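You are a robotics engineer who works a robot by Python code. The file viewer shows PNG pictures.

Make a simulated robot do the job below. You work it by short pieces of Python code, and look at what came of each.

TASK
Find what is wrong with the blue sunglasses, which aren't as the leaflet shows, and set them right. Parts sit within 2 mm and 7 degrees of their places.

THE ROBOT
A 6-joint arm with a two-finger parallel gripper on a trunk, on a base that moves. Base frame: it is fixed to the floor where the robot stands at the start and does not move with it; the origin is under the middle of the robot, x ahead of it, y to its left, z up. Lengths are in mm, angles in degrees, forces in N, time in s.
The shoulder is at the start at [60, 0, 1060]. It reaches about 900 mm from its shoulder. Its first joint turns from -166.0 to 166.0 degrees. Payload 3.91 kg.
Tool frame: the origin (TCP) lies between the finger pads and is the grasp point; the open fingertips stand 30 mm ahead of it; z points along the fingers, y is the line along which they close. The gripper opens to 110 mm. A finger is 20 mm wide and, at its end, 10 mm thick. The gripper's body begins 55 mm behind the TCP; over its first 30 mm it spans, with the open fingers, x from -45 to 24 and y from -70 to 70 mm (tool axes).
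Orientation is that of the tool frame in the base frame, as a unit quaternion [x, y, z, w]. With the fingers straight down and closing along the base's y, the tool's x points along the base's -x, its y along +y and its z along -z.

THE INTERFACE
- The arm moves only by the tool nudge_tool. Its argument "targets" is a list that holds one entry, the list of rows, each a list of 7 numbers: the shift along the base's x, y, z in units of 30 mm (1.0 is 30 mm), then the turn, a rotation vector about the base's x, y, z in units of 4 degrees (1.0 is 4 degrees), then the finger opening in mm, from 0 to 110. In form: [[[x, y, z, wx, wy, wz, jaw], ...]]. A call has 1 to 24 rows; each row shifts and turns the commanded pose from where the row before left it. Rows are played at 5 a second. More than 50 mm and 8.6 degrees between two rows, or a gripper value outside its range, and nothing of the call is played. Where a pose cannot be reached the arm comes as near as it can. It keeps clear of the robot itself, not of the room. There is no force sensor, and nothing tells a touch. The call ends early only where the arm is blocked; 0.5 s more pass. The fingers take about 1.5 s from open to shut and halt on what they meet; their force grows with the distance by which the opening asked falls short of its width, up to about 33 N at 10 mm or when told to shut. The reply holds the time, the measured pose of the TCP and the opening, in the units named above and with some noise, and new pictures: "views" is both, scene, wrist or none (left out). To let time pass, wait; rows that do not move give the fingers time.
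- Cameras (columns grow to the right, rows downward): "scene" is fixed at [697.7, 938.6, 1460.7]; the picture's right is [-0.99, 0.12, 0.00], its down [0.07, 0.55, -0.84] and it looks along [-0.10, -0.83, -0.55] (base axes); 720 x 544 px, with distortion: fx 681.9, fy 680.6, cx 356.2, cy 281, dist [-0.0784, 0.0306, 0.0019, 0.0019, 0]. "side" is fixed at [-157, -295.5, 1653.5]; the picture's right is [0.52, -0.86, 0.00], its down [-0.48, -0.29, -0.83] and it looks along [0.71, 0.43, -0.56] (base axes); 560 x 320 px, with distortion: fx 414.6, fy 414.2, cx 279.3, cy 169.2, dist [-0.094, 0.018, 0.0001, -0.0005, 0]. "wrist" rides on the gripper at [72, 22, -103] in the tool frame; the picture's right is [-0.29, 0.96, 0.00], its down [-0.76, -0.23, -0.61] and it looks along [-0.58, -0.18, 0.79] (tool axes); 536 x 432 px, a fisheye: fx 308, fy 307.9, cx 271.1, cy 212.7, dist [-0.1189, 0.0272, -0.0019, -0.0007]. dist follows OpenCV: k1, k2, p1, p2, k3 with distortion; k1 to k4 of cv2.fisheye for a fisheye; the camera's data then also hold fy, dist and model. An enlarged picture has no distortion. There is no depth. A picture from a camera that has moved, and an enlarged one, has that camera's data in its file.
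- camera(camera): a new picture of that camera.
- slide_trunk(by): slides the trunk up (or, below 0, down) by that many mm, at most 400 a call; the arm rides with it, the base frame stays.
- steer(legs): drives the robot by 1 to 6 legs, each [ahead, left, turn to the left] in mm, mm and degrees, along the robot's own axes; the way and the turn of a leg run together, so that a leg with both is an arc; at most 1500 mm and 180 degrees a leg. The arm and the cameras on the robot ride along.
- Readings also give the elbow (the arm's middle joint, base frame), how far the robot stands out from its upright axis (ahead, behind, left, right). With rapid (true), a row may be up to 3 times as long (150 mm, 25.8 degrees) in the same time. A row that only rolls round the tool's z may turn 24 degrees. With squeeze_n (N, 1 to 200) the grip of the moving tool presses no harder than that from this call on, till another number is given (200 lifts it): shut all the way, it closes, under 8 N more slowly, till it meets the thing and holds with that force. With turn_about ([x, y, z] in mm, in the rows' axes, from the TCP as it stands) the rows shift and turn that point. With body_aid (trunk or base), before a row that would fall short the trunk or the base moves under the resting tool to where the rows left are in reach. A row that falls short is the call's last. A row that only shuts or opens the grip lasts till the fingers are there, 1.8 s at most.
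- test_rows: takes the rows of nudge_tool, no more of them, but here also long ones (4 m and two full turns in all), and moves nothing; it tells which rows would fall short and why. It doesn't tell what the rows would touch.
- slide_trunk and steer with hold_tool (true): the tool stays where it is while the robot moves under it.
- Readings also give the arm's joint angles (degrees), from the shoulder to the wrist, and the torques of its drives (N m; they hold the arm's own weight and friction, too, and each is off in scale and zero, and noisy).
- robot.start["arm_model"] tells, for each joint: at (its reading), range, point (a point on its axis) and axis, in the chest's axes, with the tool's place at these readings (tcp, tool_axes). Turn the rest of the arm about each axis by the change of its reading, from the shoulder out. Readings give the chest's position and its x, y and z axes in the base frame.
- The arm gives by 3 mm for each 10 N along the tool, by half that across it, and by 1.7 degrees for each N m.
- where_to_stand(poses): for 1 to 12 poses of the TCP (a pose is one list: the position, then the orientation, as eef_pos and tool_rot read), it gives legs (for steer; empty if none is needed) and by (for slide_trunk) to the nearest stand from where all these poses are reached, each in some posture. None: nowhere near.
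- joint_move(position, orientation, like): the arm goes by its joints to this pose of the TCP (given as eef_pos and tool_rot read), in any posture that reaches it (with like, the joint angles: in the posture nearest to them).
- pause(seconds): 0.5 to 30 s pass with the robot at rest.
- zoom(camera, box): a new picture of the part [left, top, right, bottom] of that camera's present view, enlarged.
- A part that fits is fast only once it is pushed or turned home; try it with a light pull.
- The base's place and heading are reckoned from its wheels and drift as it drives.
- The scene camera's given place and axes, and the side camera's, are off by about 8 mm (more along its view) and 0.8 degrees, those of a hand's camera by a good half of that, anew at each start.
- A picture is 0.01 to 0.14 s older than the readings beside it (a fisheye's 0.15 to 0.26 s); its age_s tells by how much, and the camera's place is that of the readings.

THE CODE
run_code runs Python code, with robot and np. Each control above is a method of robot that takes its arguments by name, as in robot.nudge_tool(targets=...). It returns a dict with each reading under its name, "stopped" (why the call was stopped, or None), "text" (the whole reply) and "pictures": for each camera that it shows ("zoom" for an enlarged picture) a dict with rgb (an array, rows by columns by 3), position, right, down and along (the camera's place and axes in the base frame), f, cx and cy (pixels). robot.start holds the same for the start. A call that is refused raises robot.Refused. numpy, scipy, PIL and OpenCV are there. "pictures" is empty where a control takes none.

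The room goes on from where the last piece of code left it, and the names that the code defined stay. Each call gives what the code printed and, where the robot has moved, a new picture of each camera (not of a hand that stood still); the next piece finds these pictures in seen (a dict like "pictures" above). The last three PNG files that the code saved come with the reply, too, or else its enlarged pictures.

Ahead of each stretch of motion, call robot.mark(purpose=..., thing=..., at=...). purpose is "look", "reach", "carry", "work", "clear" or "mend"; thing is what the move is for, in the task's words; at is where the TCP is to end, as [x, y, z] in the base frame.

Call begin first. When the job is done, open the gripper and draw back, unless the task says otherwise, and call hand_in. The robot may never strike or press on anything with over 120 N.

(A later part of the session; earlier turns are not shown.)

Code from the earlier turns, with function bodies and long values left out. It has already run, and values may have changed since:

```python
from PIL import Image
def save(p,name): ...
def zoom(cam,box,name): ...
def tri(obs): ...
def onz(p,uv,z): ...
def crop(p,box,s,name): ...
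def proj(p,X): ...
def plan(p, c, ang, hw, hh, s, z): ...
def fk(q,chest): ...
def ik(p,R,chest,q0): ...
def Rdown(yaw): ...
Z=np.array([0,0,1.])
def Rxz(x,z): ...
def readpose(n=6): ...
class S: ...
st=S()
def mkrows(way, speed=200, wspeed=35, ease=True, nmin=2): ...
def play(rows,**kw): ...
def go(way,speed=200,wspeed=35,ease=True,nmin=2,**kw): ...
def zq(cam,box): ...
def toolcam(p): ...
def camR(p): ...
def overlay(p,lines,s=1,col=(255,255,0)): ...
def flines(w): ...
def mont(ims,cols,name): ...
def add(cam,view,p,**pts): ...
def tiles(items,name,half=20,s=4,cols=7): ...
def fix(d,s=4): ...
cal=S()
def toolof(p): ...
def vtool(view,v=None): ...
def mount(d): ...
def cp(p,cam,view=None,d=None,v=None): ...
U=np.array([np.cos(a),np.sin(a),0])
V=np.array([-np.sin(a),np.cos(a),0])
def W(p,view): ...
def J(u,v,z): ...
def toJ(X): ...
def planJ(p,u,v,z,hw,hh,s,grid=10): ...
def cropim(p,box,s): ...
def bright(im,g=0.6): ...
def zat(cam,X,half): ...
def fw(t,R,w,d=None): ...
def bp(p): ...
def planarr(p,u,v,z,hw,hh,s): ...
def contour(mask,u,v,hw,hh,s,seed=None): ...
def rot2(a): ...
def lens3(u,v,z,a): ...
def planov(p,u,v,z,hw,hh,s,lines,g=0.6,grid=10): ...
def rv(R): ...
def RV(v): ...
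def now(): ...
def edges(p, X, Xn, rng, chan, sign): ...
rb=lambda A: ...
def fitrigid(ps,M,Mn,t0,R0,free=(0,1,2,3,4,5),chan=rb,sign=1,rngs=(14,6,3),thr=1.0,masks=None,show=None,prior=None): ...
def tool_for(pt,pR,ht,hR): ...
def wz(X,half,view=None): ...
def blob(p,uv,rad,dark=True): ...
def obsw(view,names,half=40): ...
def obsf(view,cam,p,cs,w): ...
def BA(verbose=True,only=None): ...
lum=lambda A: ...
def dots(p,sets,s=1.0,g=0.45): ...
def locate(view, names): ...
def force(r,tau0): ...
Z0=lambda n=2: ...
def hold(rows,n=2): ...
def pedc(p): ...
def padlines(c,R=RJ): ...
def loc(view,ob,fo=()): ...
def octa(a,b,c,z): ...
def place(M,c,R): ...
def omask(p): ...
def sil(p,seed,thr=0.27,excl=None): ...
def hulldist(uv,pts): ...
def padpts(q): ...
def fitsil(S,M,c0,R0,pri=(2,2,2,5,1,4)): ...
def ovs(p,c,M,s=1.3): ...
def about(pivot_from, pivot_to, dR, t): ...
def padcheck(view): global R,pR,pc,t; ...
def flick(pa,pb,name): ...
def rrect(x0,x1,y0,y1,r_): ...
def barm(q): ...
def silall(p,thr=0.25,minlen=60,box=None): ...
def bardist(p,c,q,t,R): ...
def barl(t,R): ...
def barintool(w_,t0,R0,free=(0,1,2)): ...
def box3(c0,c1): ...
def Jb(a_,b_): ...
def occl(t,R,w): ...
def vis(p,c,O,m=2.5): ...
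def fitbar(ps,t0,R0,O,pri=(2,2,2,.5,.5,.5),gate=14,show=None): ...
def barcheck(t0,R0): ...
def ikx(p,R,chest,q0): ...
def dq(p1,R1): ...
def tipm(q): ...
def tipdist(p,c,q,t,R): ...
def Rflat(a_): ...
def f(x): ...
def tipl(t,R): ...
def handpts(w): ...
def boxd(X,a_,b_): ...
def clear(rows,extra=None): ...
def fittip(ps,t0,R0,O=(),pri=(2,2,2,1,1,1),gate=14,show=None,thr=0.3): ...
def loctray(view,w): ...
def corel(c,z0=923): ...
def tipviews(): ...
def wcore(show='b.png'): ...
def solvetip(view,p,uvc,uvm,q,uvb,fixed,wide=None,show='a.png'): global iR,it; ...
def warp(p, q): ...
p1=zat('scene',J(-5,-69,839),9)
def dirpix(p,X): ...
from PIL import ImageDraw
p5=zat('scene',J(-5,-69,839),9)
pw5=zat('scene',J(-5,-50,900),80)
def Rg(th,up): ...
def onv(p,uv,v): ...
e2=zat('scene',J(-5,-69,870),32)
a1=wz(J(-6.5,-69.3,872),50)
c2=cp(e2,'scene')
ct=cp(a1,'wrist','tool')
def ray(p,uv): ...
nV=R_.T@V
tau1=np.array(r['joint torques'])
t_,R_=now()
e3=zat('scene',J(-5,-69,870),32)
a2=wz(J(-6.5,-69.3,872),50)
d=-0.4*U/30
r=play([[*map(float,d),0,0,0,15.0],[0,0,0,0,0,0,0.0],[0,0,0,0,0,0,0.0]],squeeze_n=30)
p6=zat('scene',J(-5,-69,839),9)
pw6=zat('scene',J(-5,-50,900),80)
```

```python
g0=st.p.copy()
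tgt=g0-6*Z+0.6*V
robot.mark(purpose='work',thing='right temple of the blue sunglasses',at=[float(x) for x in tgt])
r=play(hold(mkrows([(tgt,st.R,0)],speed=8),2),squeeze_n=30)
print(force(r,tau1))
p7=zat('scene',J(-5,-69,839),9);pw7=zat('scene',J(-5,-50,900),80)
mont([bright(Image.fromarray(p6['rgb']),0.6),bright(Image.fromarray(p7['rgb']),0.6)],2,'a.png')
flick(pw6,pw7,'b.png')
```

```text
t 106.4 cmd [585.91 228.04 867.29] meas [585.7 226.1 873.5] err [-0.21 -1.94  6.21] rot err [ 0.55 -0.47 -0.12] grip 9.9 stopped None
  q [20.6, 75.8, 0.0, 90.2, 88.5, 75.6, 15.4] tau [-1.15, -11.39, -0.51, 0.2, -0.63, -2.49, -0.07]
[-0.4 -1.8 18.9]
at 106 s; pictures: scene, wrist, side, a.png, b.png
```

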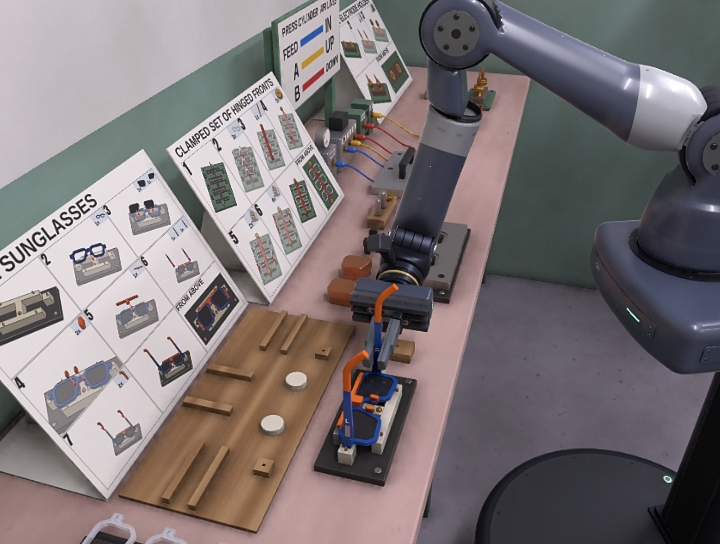

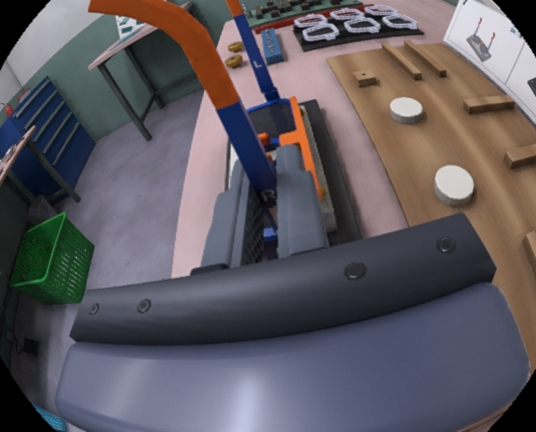

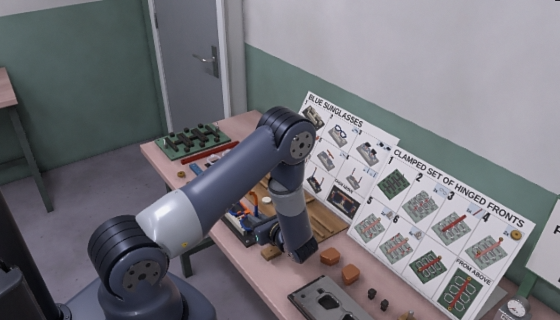

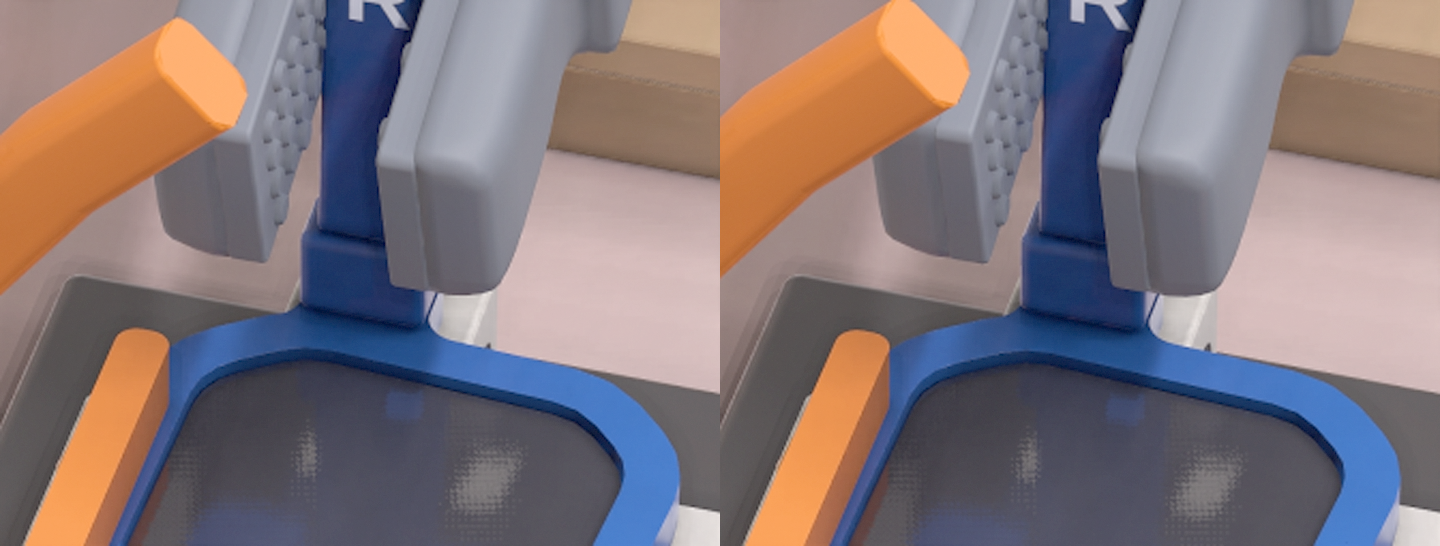

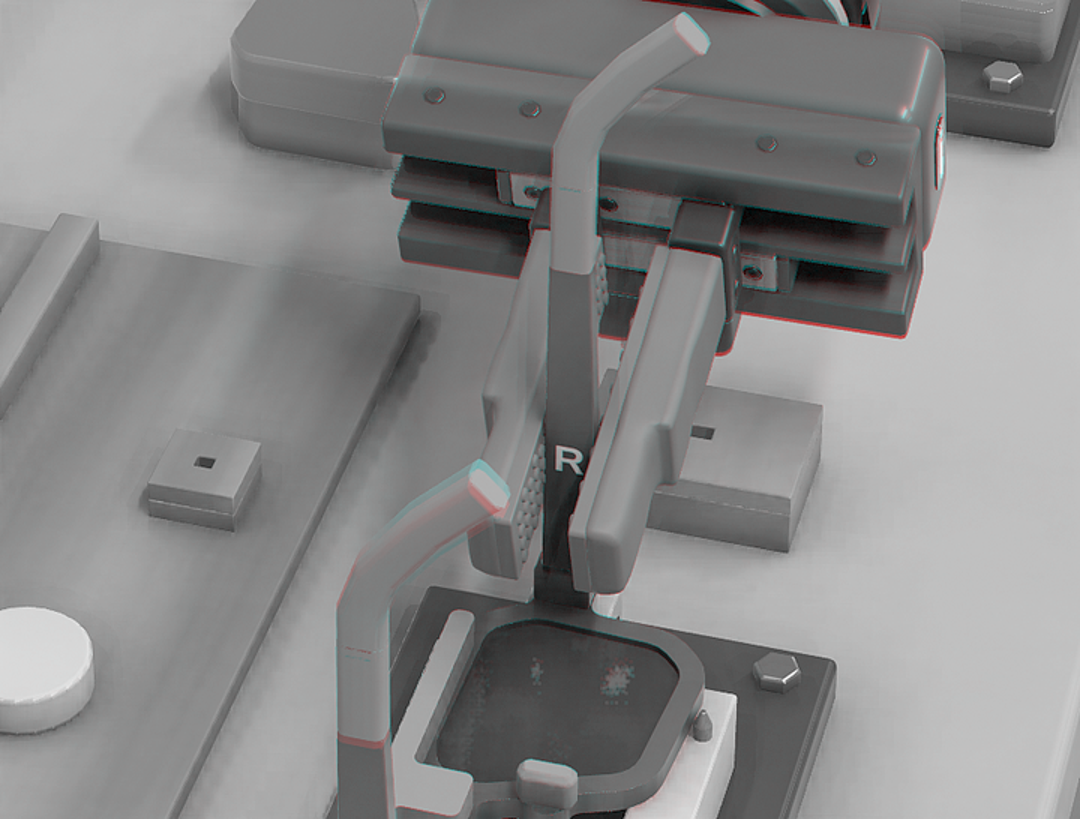

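```python
tgt=g0+2.2*Z
robot.mark(purpose='work',thing='right temple of the blue sunglasses',at=[float(x) for x in tgt])
r=play(hold(mkrows([(tgt,st.R,0)],speed=10),2),squeeze_n=30)
print(force(r,tau1))
p8=zat('scene',J(-5,-69,839),9);pw8=zat('scene',J(-5,-50,900),80)
mont([bright(Image.fromarray(p7['rgb']),0.6),bright(Image.fromarray(p8['rgb']),0.6)],2,'a.png')
flick(pw6,pw8,'b.png')
```

```text
t 108.3 cmd [585.67 227.49 875.49] meas [587.2 227.4 876.6] err [ 1.53 -0.09  1.11] rot err [ 0.16 -0.13  0.09] grip 9.9 stopped None
  q [20.5, 75.0, 0.0, 90.9, 88.5, 75.2, 15.6] tau [-0.52, -18.0, -0.56, -1.13, 0.26, 1.2, -0.03]
[-0.7 -0.5  2. ]
at 108 s; pictures: scene, wrist, side, a.png, b.png
```

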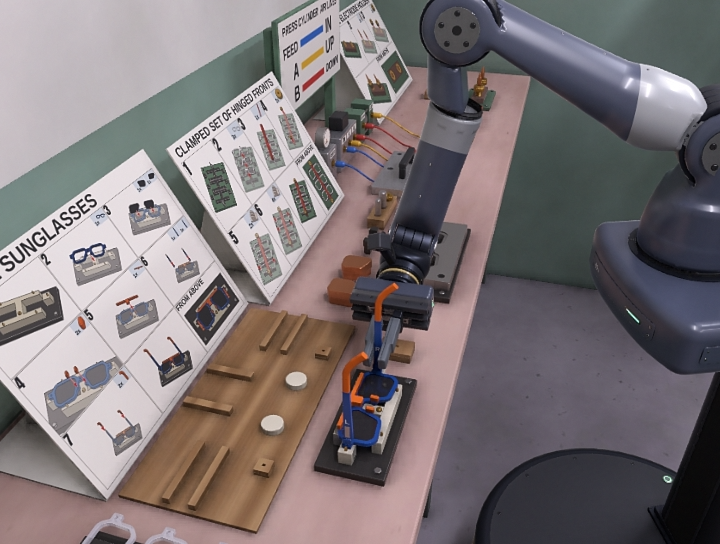

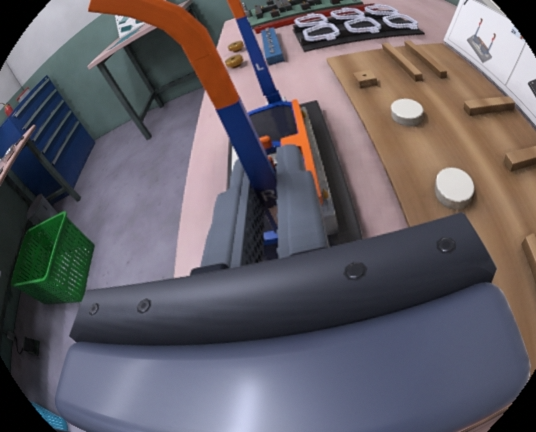

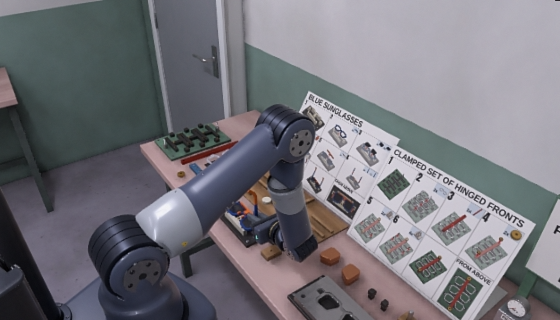

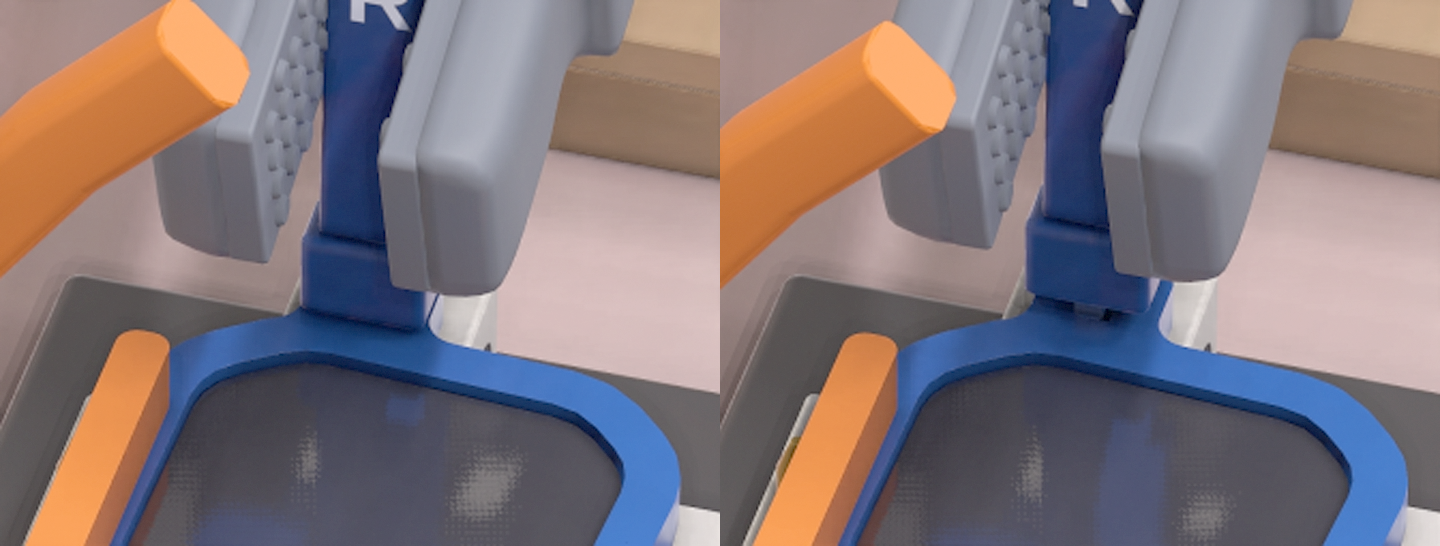

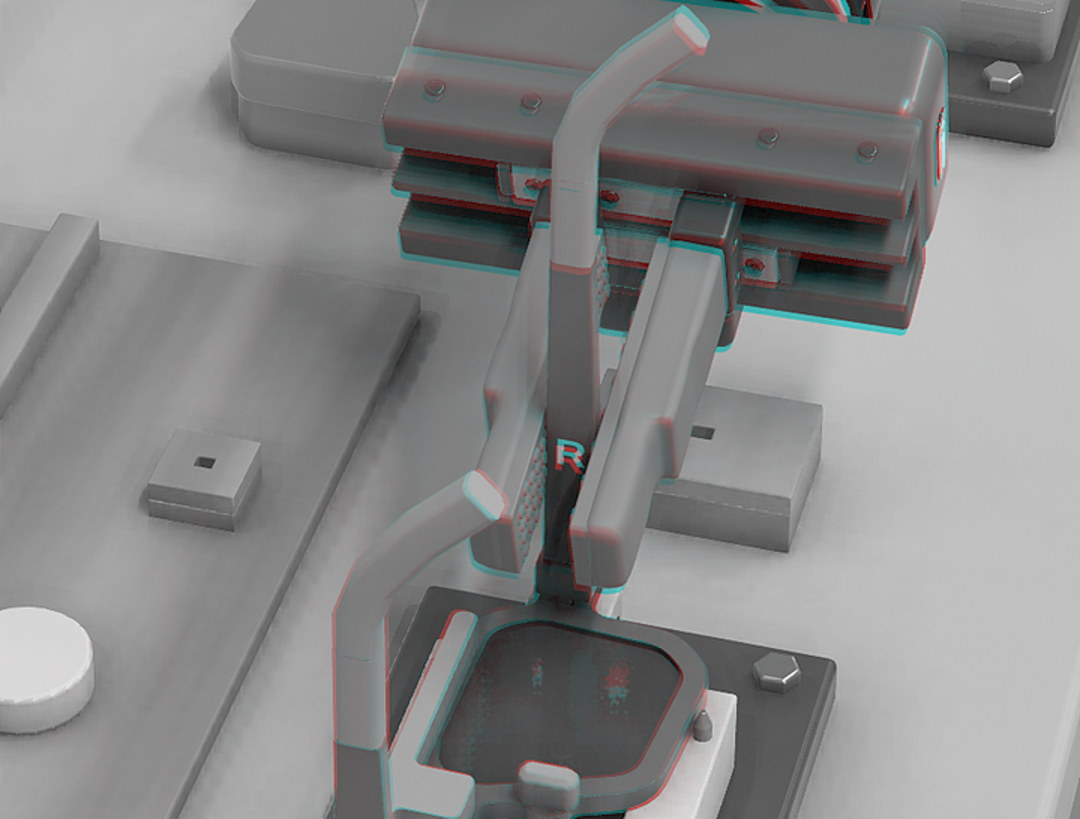

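```python
ims=[]
for k in ['zr','p2','p3','p5','p6','p7']:
    q=warp(globals()[k],p1)['rgb'][260:380,270:460]
    im=bright(Image.fromarray(q),0.5).resize((190*3,120*3),Image.BICUBIC);d=ImageDraw.Draw(im);d.text((5,5),k,fill=(255,255,0))
    ims.append(im)
mont(ims,3,'a.png')
import matplotlib
```

```text
Traceback (most recent call last):
  File "code127", line 7, in <module>
    import matplotlib
ModuleNotFoundError: No module named 'matplotlib'
at 108 s; pictures: a.png
```

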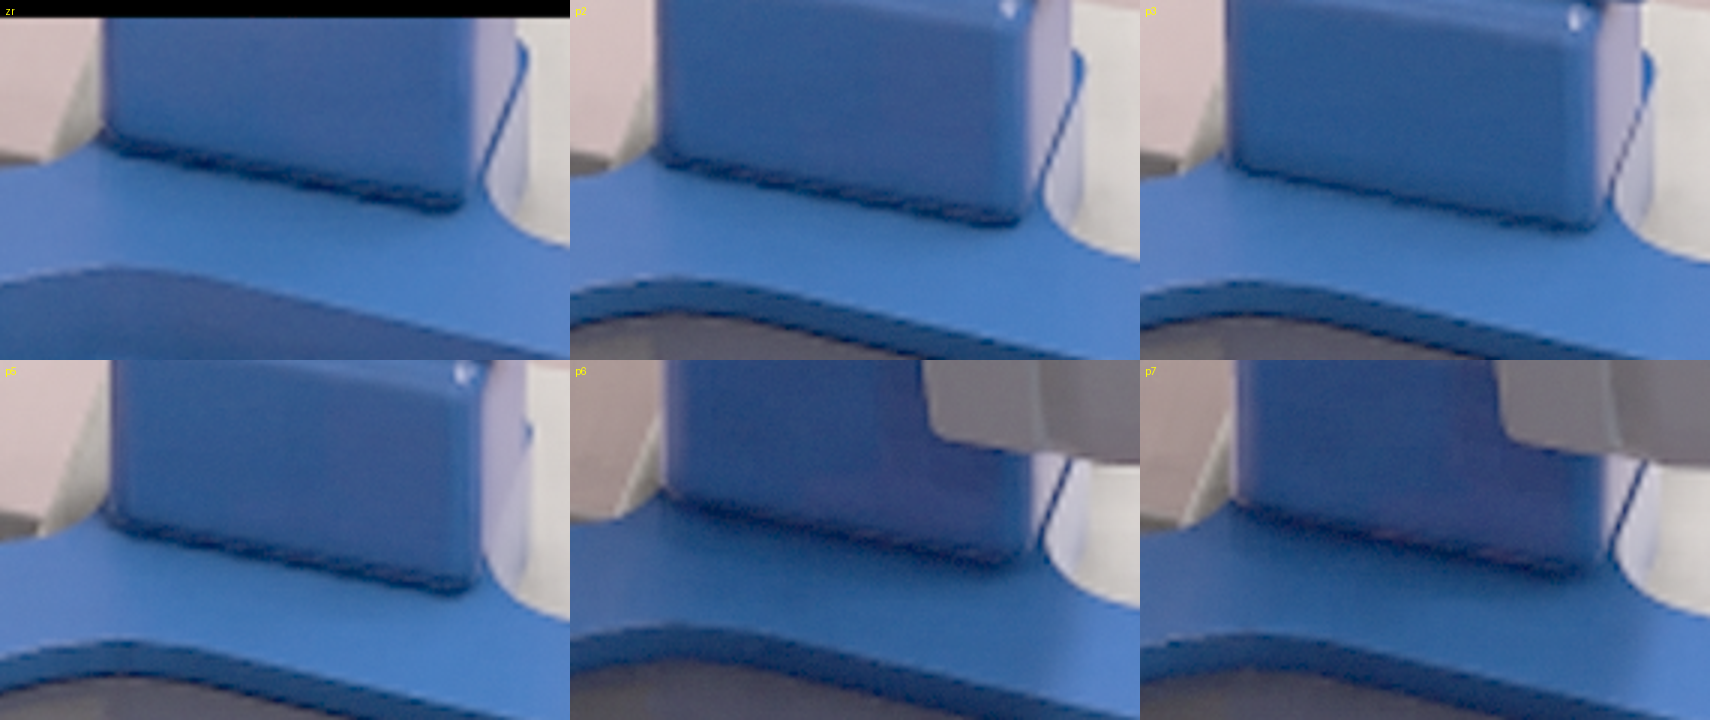

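```python
e5=zat('scene',J(0,-50,845),22);c5=cp(e5,'scene')
t_,R_=now()
fin=lambda dz:[np.array([[x,y,z] for x,z in ((-10,-20),(-10,30),(10,30),(10,-20))])@R_.T+t_-dz*Z for y in (5,15,-5,-15)]
print([toJ(x[1]) for x in fin(0)])
overlay(c5,fin(0),1.5).save('a.png')
print({k:toJ(v) for k,v in cal.pts.items()})
```

```text
cam-read [586.92 226.79 875.97] J [ -7.21 -74.29 875.97] read J [ -7.19 -73.62 876.6 ] cmd J [ -8.63 -74.13 875.49] rot err [ 0.15 -0.13  0.05]
[array([ -2.54, -47.5 , 858.86]), array([  7.45, -47.49, 858.68]), array([-12.54, -47.51, 859.05]), array([-22.54, -47.53, 859.23])]
{'bh': array([  88.31, -114.53,  816.12]), 'boltL': array([-47.29,  84.03, 815.49]), 'boltR': array([-47.2 , -83.86, 815.68]), 'core': array([ -5.12, -69.39, 939.36]), 'cpin': array([-26.94,   0.11, 835.5 ]), 'holeB': array([  0.  ,   0.  , 836.67]), 'holeL': array([-17.21,  10.85, 836.54]), 'padL': array([ 88.55, 114.88, 822.8 ]), 'padR': array([-17.33, -10.57, 845.14]), 'ped': array([105.35,  45.13, 815.27]), 'blkA': array([ 98.35, 124.85, 814.44]), 'blkB': array([ 98.33, 105.2 , 814.85]), 'hA': array([ -38.31, -137.92,  815.45]), 'bhL': array([ 88.5, 114.7, 814.9])}
at 108 s; pictures: a.png
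```

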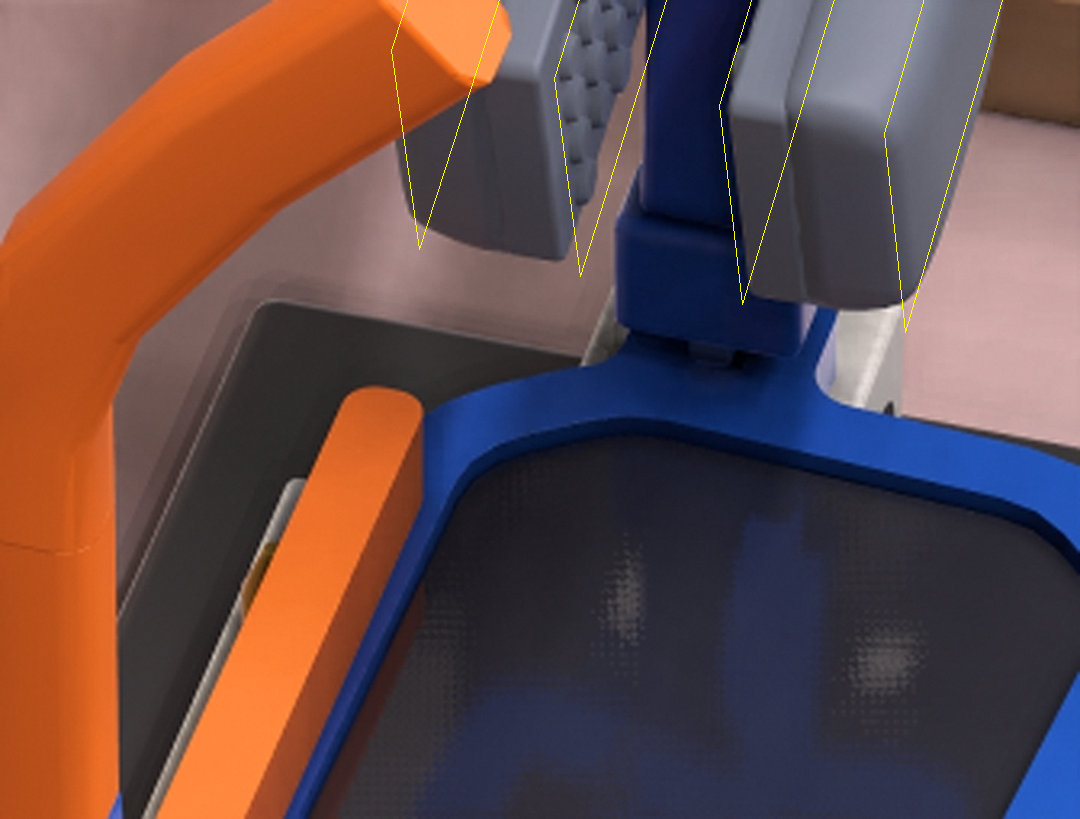

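```python
tgt=g0-9.5*Z+0.5*V
robot.mark(purpose='mend',thing='right temple of the blue sunglasses',at=[float(x) for x in tgt])
r=play(hold(mkrows([(tgt,st.R,0)],speed=9),2),squeeze_n=33)
print(force(r,tau1))
p9=zat('scene',J(-5,-69,839),9);pw9=zat('scene',J(-5,-50,900),80)
mont([bright(Image.fromarray(p7['rgb']),0.6),bright(Image.fromarray(p9['rgb']),0.6)],2,'a.png')
flick(pw5,pw9,'b.png')
```

```text
t 110.6 cmd [585.87 227.95 863.79] meas [585.3 226.7 873.2] err [-0.57 -1.25  9.41] rot err [ 0.87 -0.62  0.11] grip 9.9 stopped None
  q [20.6, 76.1, 0.0, 90.0, 88.5, 75.9, 15.2] tau [-0.5, -8.82, -0.48, -0.14, -0.56, -4.27, -0.06]
[-2.6 -1.3 26.8]
at 111 s; pictures: scene, wrist, side, a.png, b.png
```

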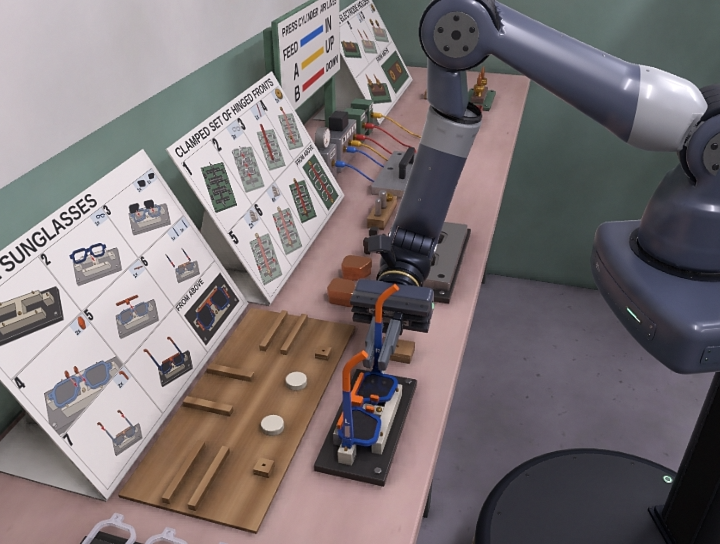

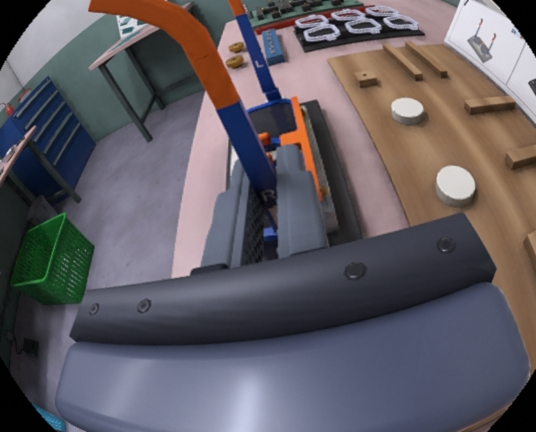

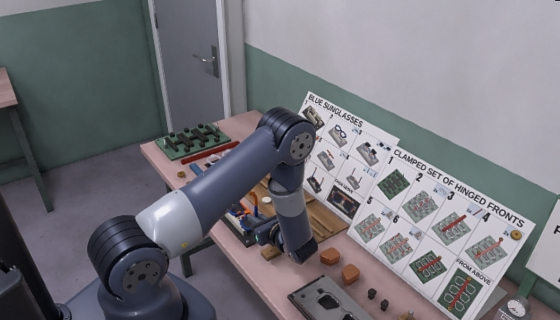

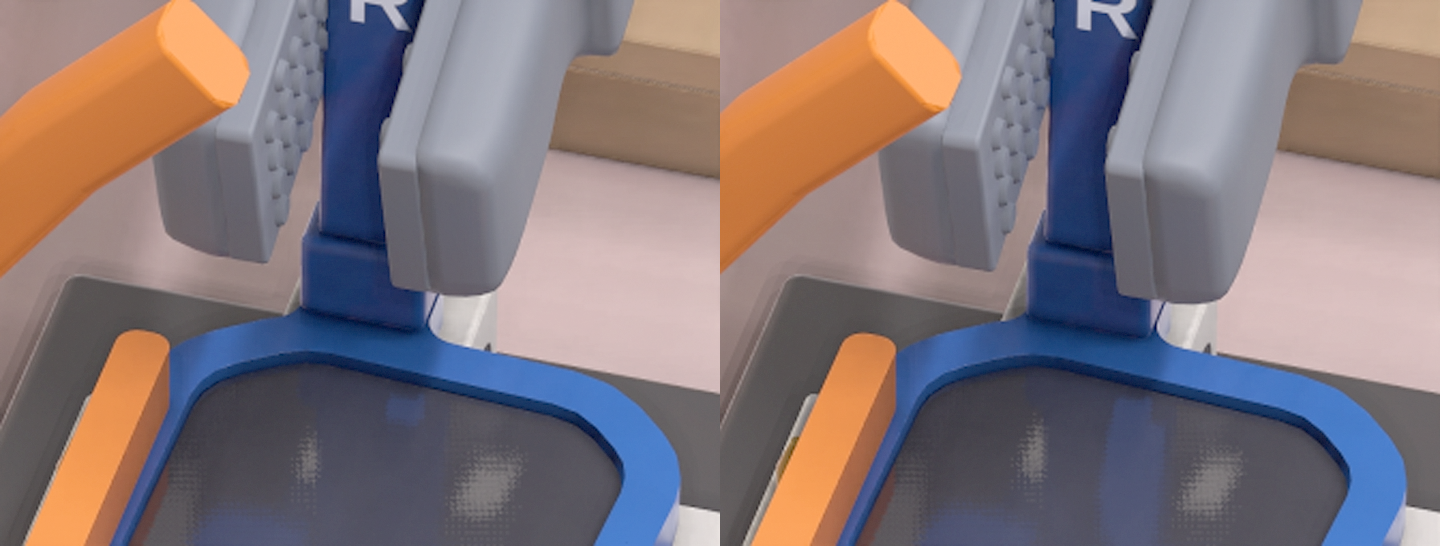

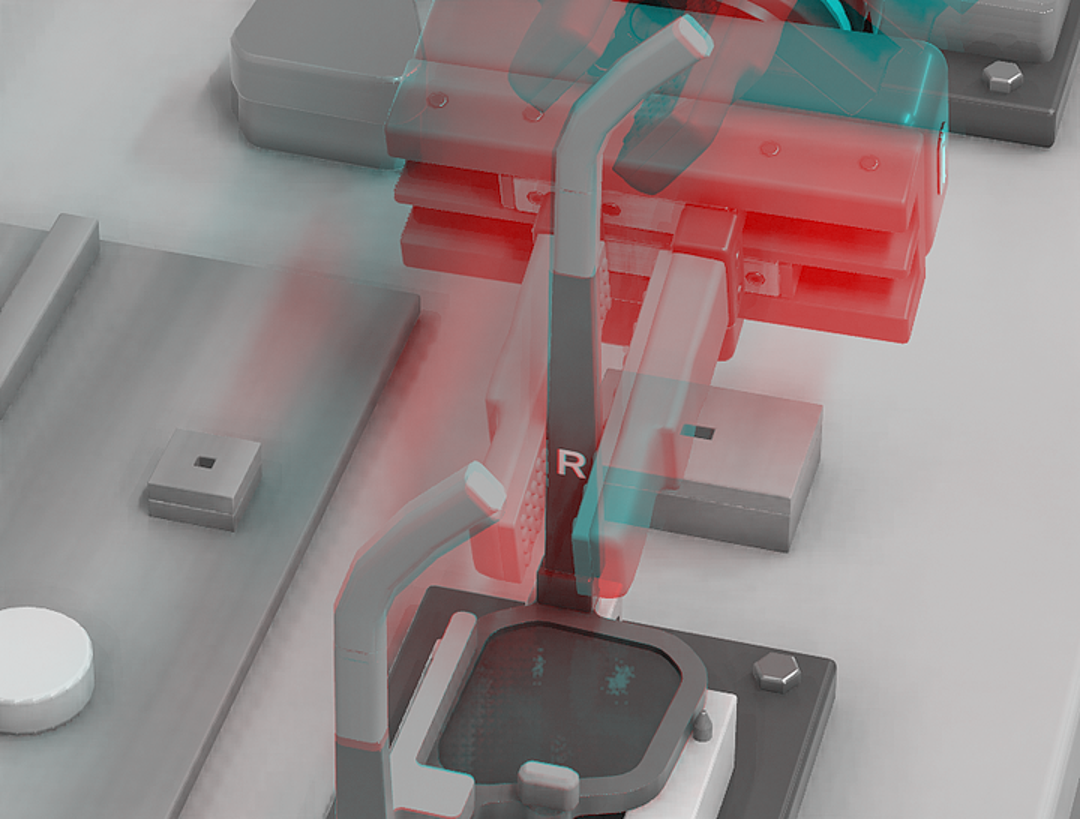

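```python
z0=[0,0,0,0,0,0,0.0]
r=play([z0,z0],squeeze_n=7);print(force(r,tau1))
r=play([z0,z0,z0],squeeze_n=2);print(force(r,tau1))
p10=zat('scene',J(-5,-69,839),9);pw10=zat('scene',J(-5,-50,900),80)
mont([bright(Image.fromarray(p9['rgb']),0.6),bright(Image.fromarray(p10['rgb']),0.6)],2,'a.png')
flick(pw9,pw10,'b.png')
```

```text
t 111.3 cmd [585.87 227.95 863.79] meas [587.  226.  867.4] err [ 1.13 -1.95  3.61] rot err [ 0.46 -0.25 -0.39] grip 11.4 stopped None
  q [20.5, 76.6, 0.0, 90.0, 89.0, 75.3, 15.0] tau [-0.2, -15.57, -0.53, -1.07, 0.27, -0.3, -0.1]
[-1.8 -0.3  8.9]
t 112.0 cmd [585.87 227.95 863.79] meas [586.9 226.  866.9] err [ 1.03 -1.95  3.11] rot err [-0.06 -0.21 -0.43] grip 11.4 stopped None
  q [20.5, 76.5, 0.0, 90.1, 89.0, 75.0, 14.8] tau [-0.42, -16.52, -0.45, -0.98, 0.19, 0.17, -0.02]
[-1.2 -0.5  6.3]
at 112 s; pictures: scene, wrist, side, a.png, b.png
```

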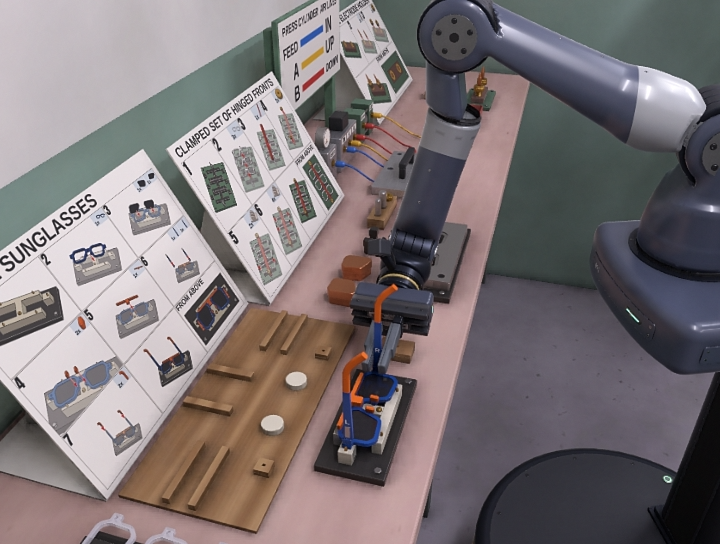

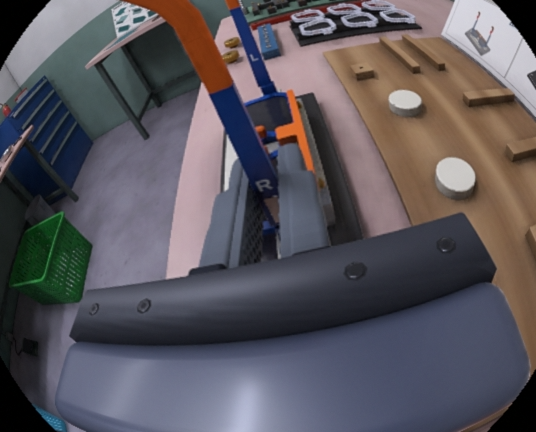

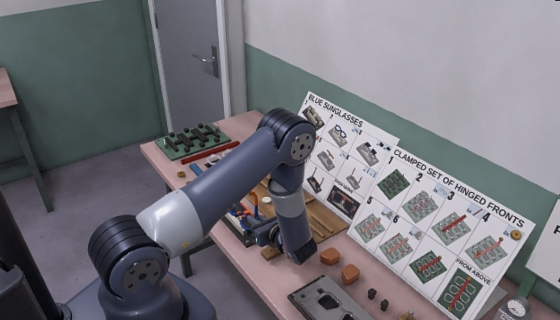

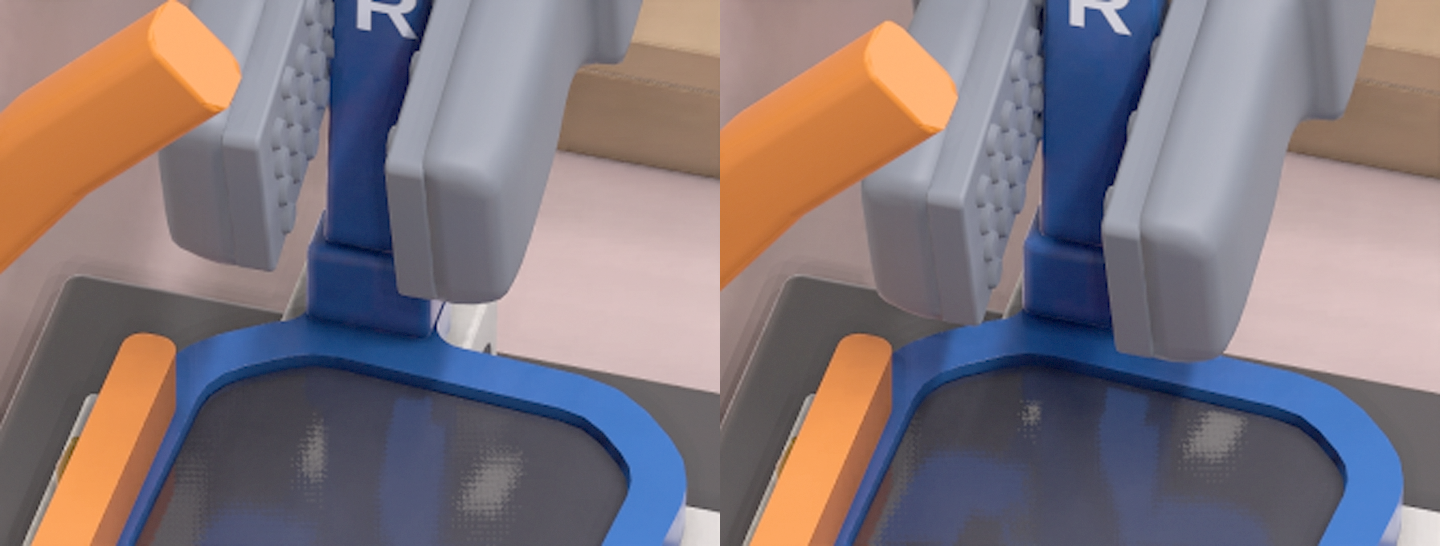

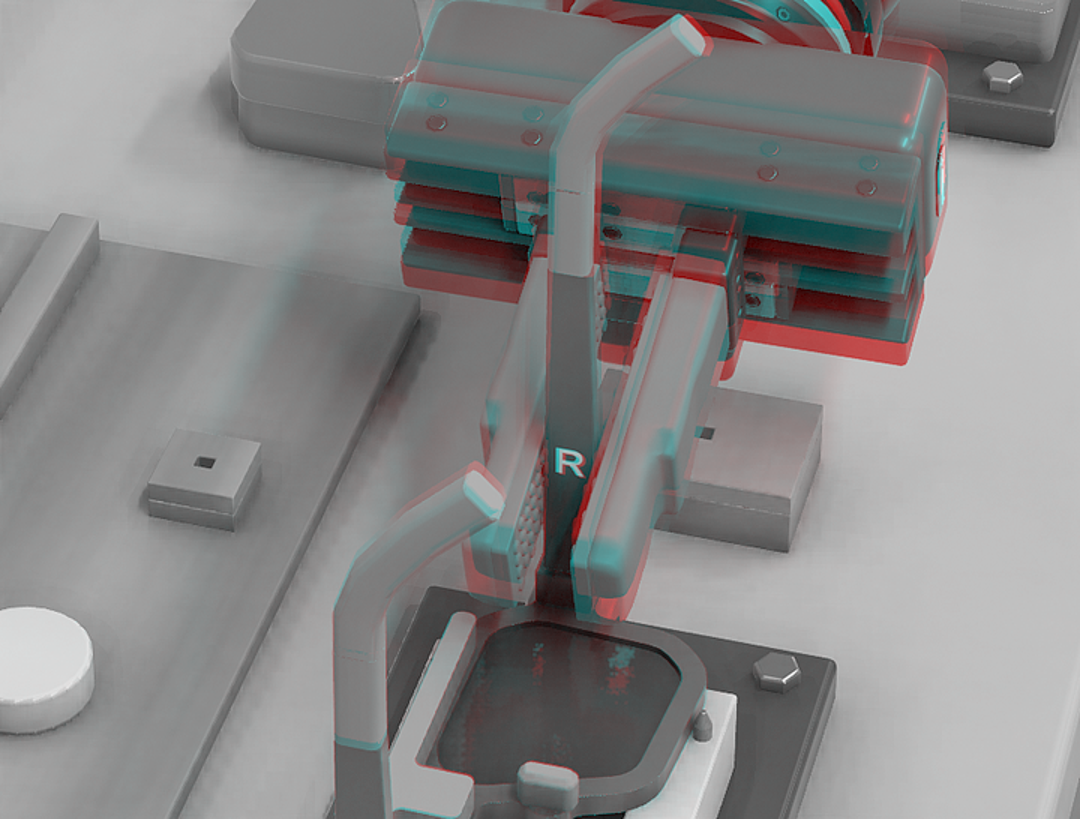

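```python
g1=st.p.copy()
tgt=g1+3.8*Z
robot.mark(purpose='work',thing='right temple of the blue sunglasses',at=[float(x) for x in tgt])
r=play(hold(mkrows([(tgt,st.R,0)],speed=5),2),squeeze_n=2)
print(force(r,tau1))
p11=zat('scene',J(-5,-69,839),9);pw11=zat('scene',J(-5,-50,900),80)
mont([bright(Image.fromarray(p10['rgb']),0.6),bright(Image.fromarray(p11['rgb']),0.6)],2,'a.png')
flick(pw10,pw11,'b.png')
```

```text
t 113.7 cmd [585.87 227.95 867.59] meas [585.7 227.6 868.7] err [-0.17 -0.35  1.11] rot err [-0.11 -0.14 -0.39] grip 11.4 stopped None
  q [20.4, 76.1, 0.0, 90.4, 89.0, 74.8, 14.9] tau [-0.43, -18.24, -0.46, -0.98, 0.22, 1.21, -0.02]
[-0.4 -0.1  1.4]
at 114 s; pictures: scene, wrist, side, a.png, b.png
```

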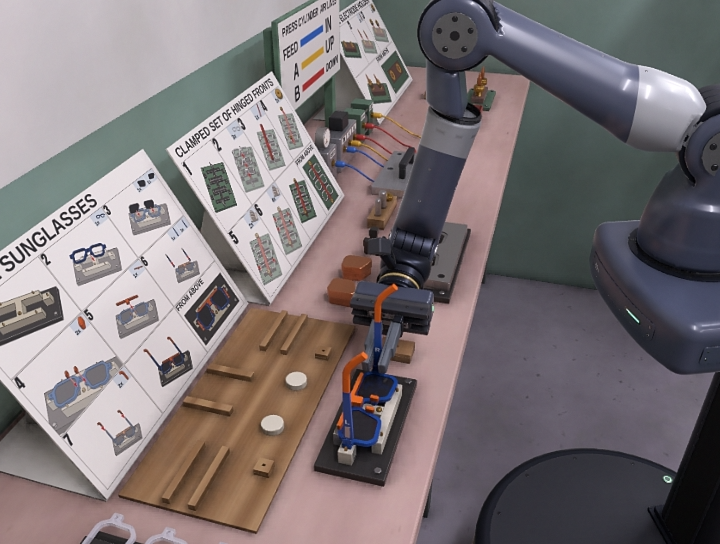

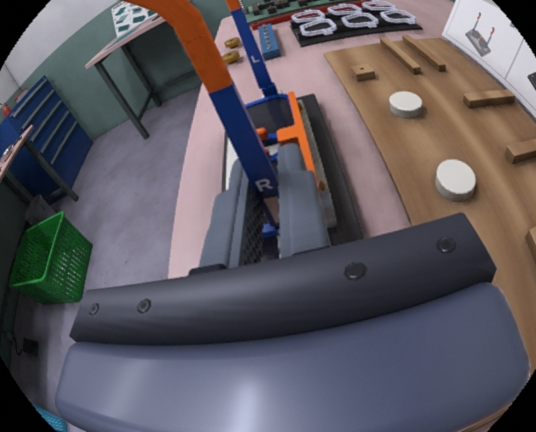

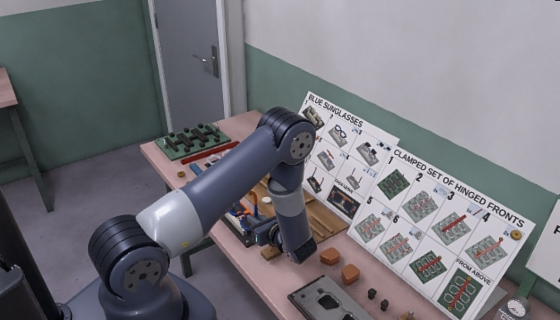

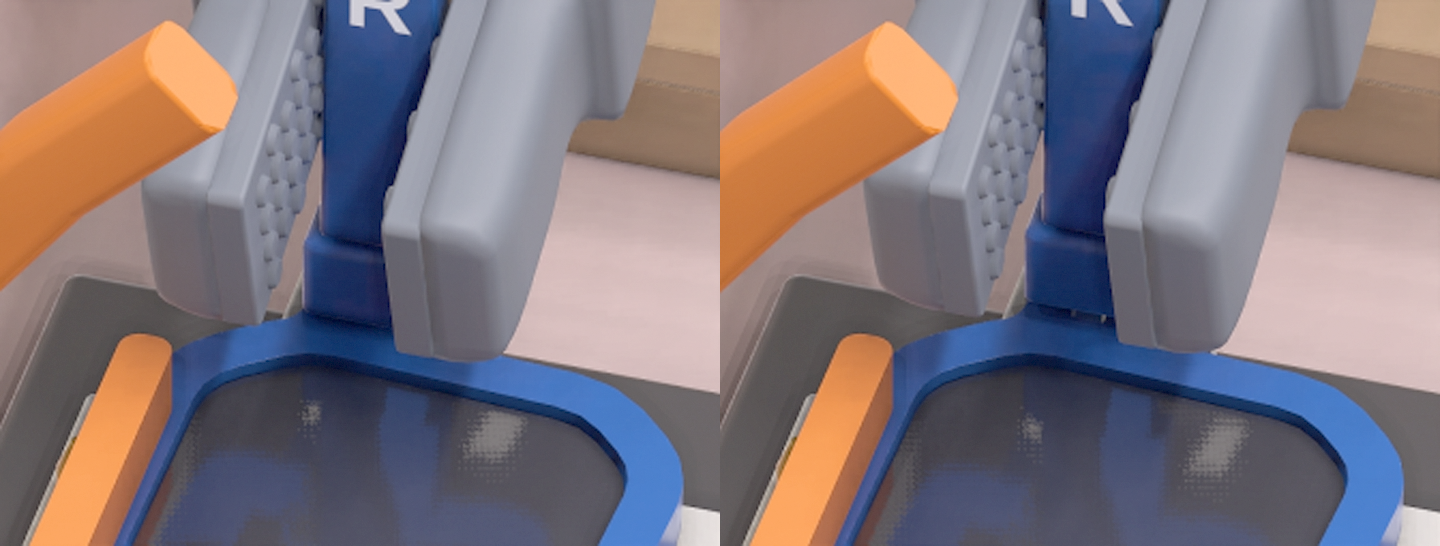

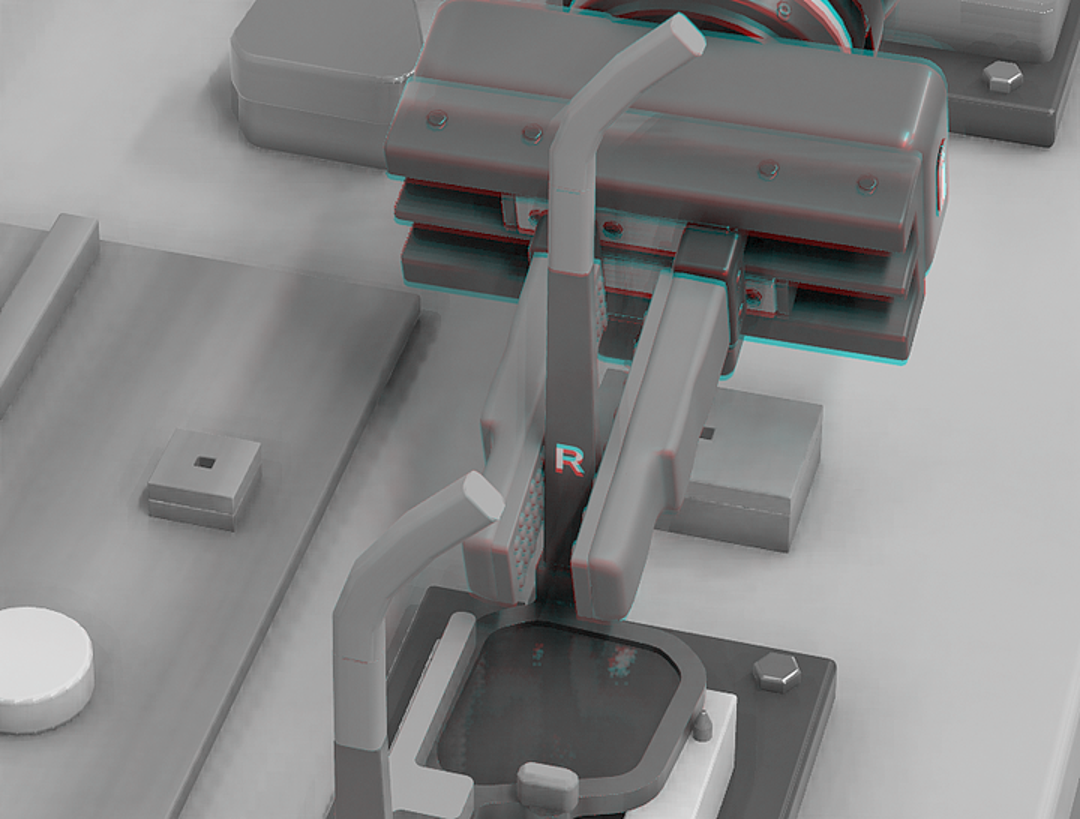

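```python
g2=st.p.copy()
tgt=g2+11*Z
robot.mark(purpose='mend',thing='right temple of the blue sunglasses',at=[float(x) for x in tgt])
rows=[z0,z0]+hold(mkrows([(tgt,st.R,0)],speed=14),2)
r=play(rows,squeeze_n=30)
tau2=np.array(r['joint torques']);print(force(r,tau1))
p12=zat('scene',J(-5,-69,843),9);pw12=zat('scene',J(-5,-50,900),80)
s12=zat('side',J(-5,-69,843),8)
bright(Image.fromarray(p12['rgb']),0.6).resize((1440,1092),Image.BICUBIC).save('a.png')
w12=wz(J(-5,-69.3,840),40)
mont([bright(Image.fromarray(s12['rgb']),0.6),bright(Image.fromarray(w12['rgb']),0.6)],2,'b.png')
flick(pw11,pw12,'c.png')
```

```text
t 115.8 cmd [585.87 227.95 878.59] meas [586.9 226.  879.3] err [ 1.03 -1.95  0.71] rot err [-0.2 -0.  -0.4] grip 10.3 stopped None
  q [20.3, 74.3, 0.0, 91.5, 88.9, 74.8, 15.8] tau [-0.45, -18.07, -0.45, -1.01, 0.28, 1.24, -0.03]
[-0.5 -0.2  1.7]
at 116 s; pictures: scene, wrist, side, a.png, b.png, c.png
```

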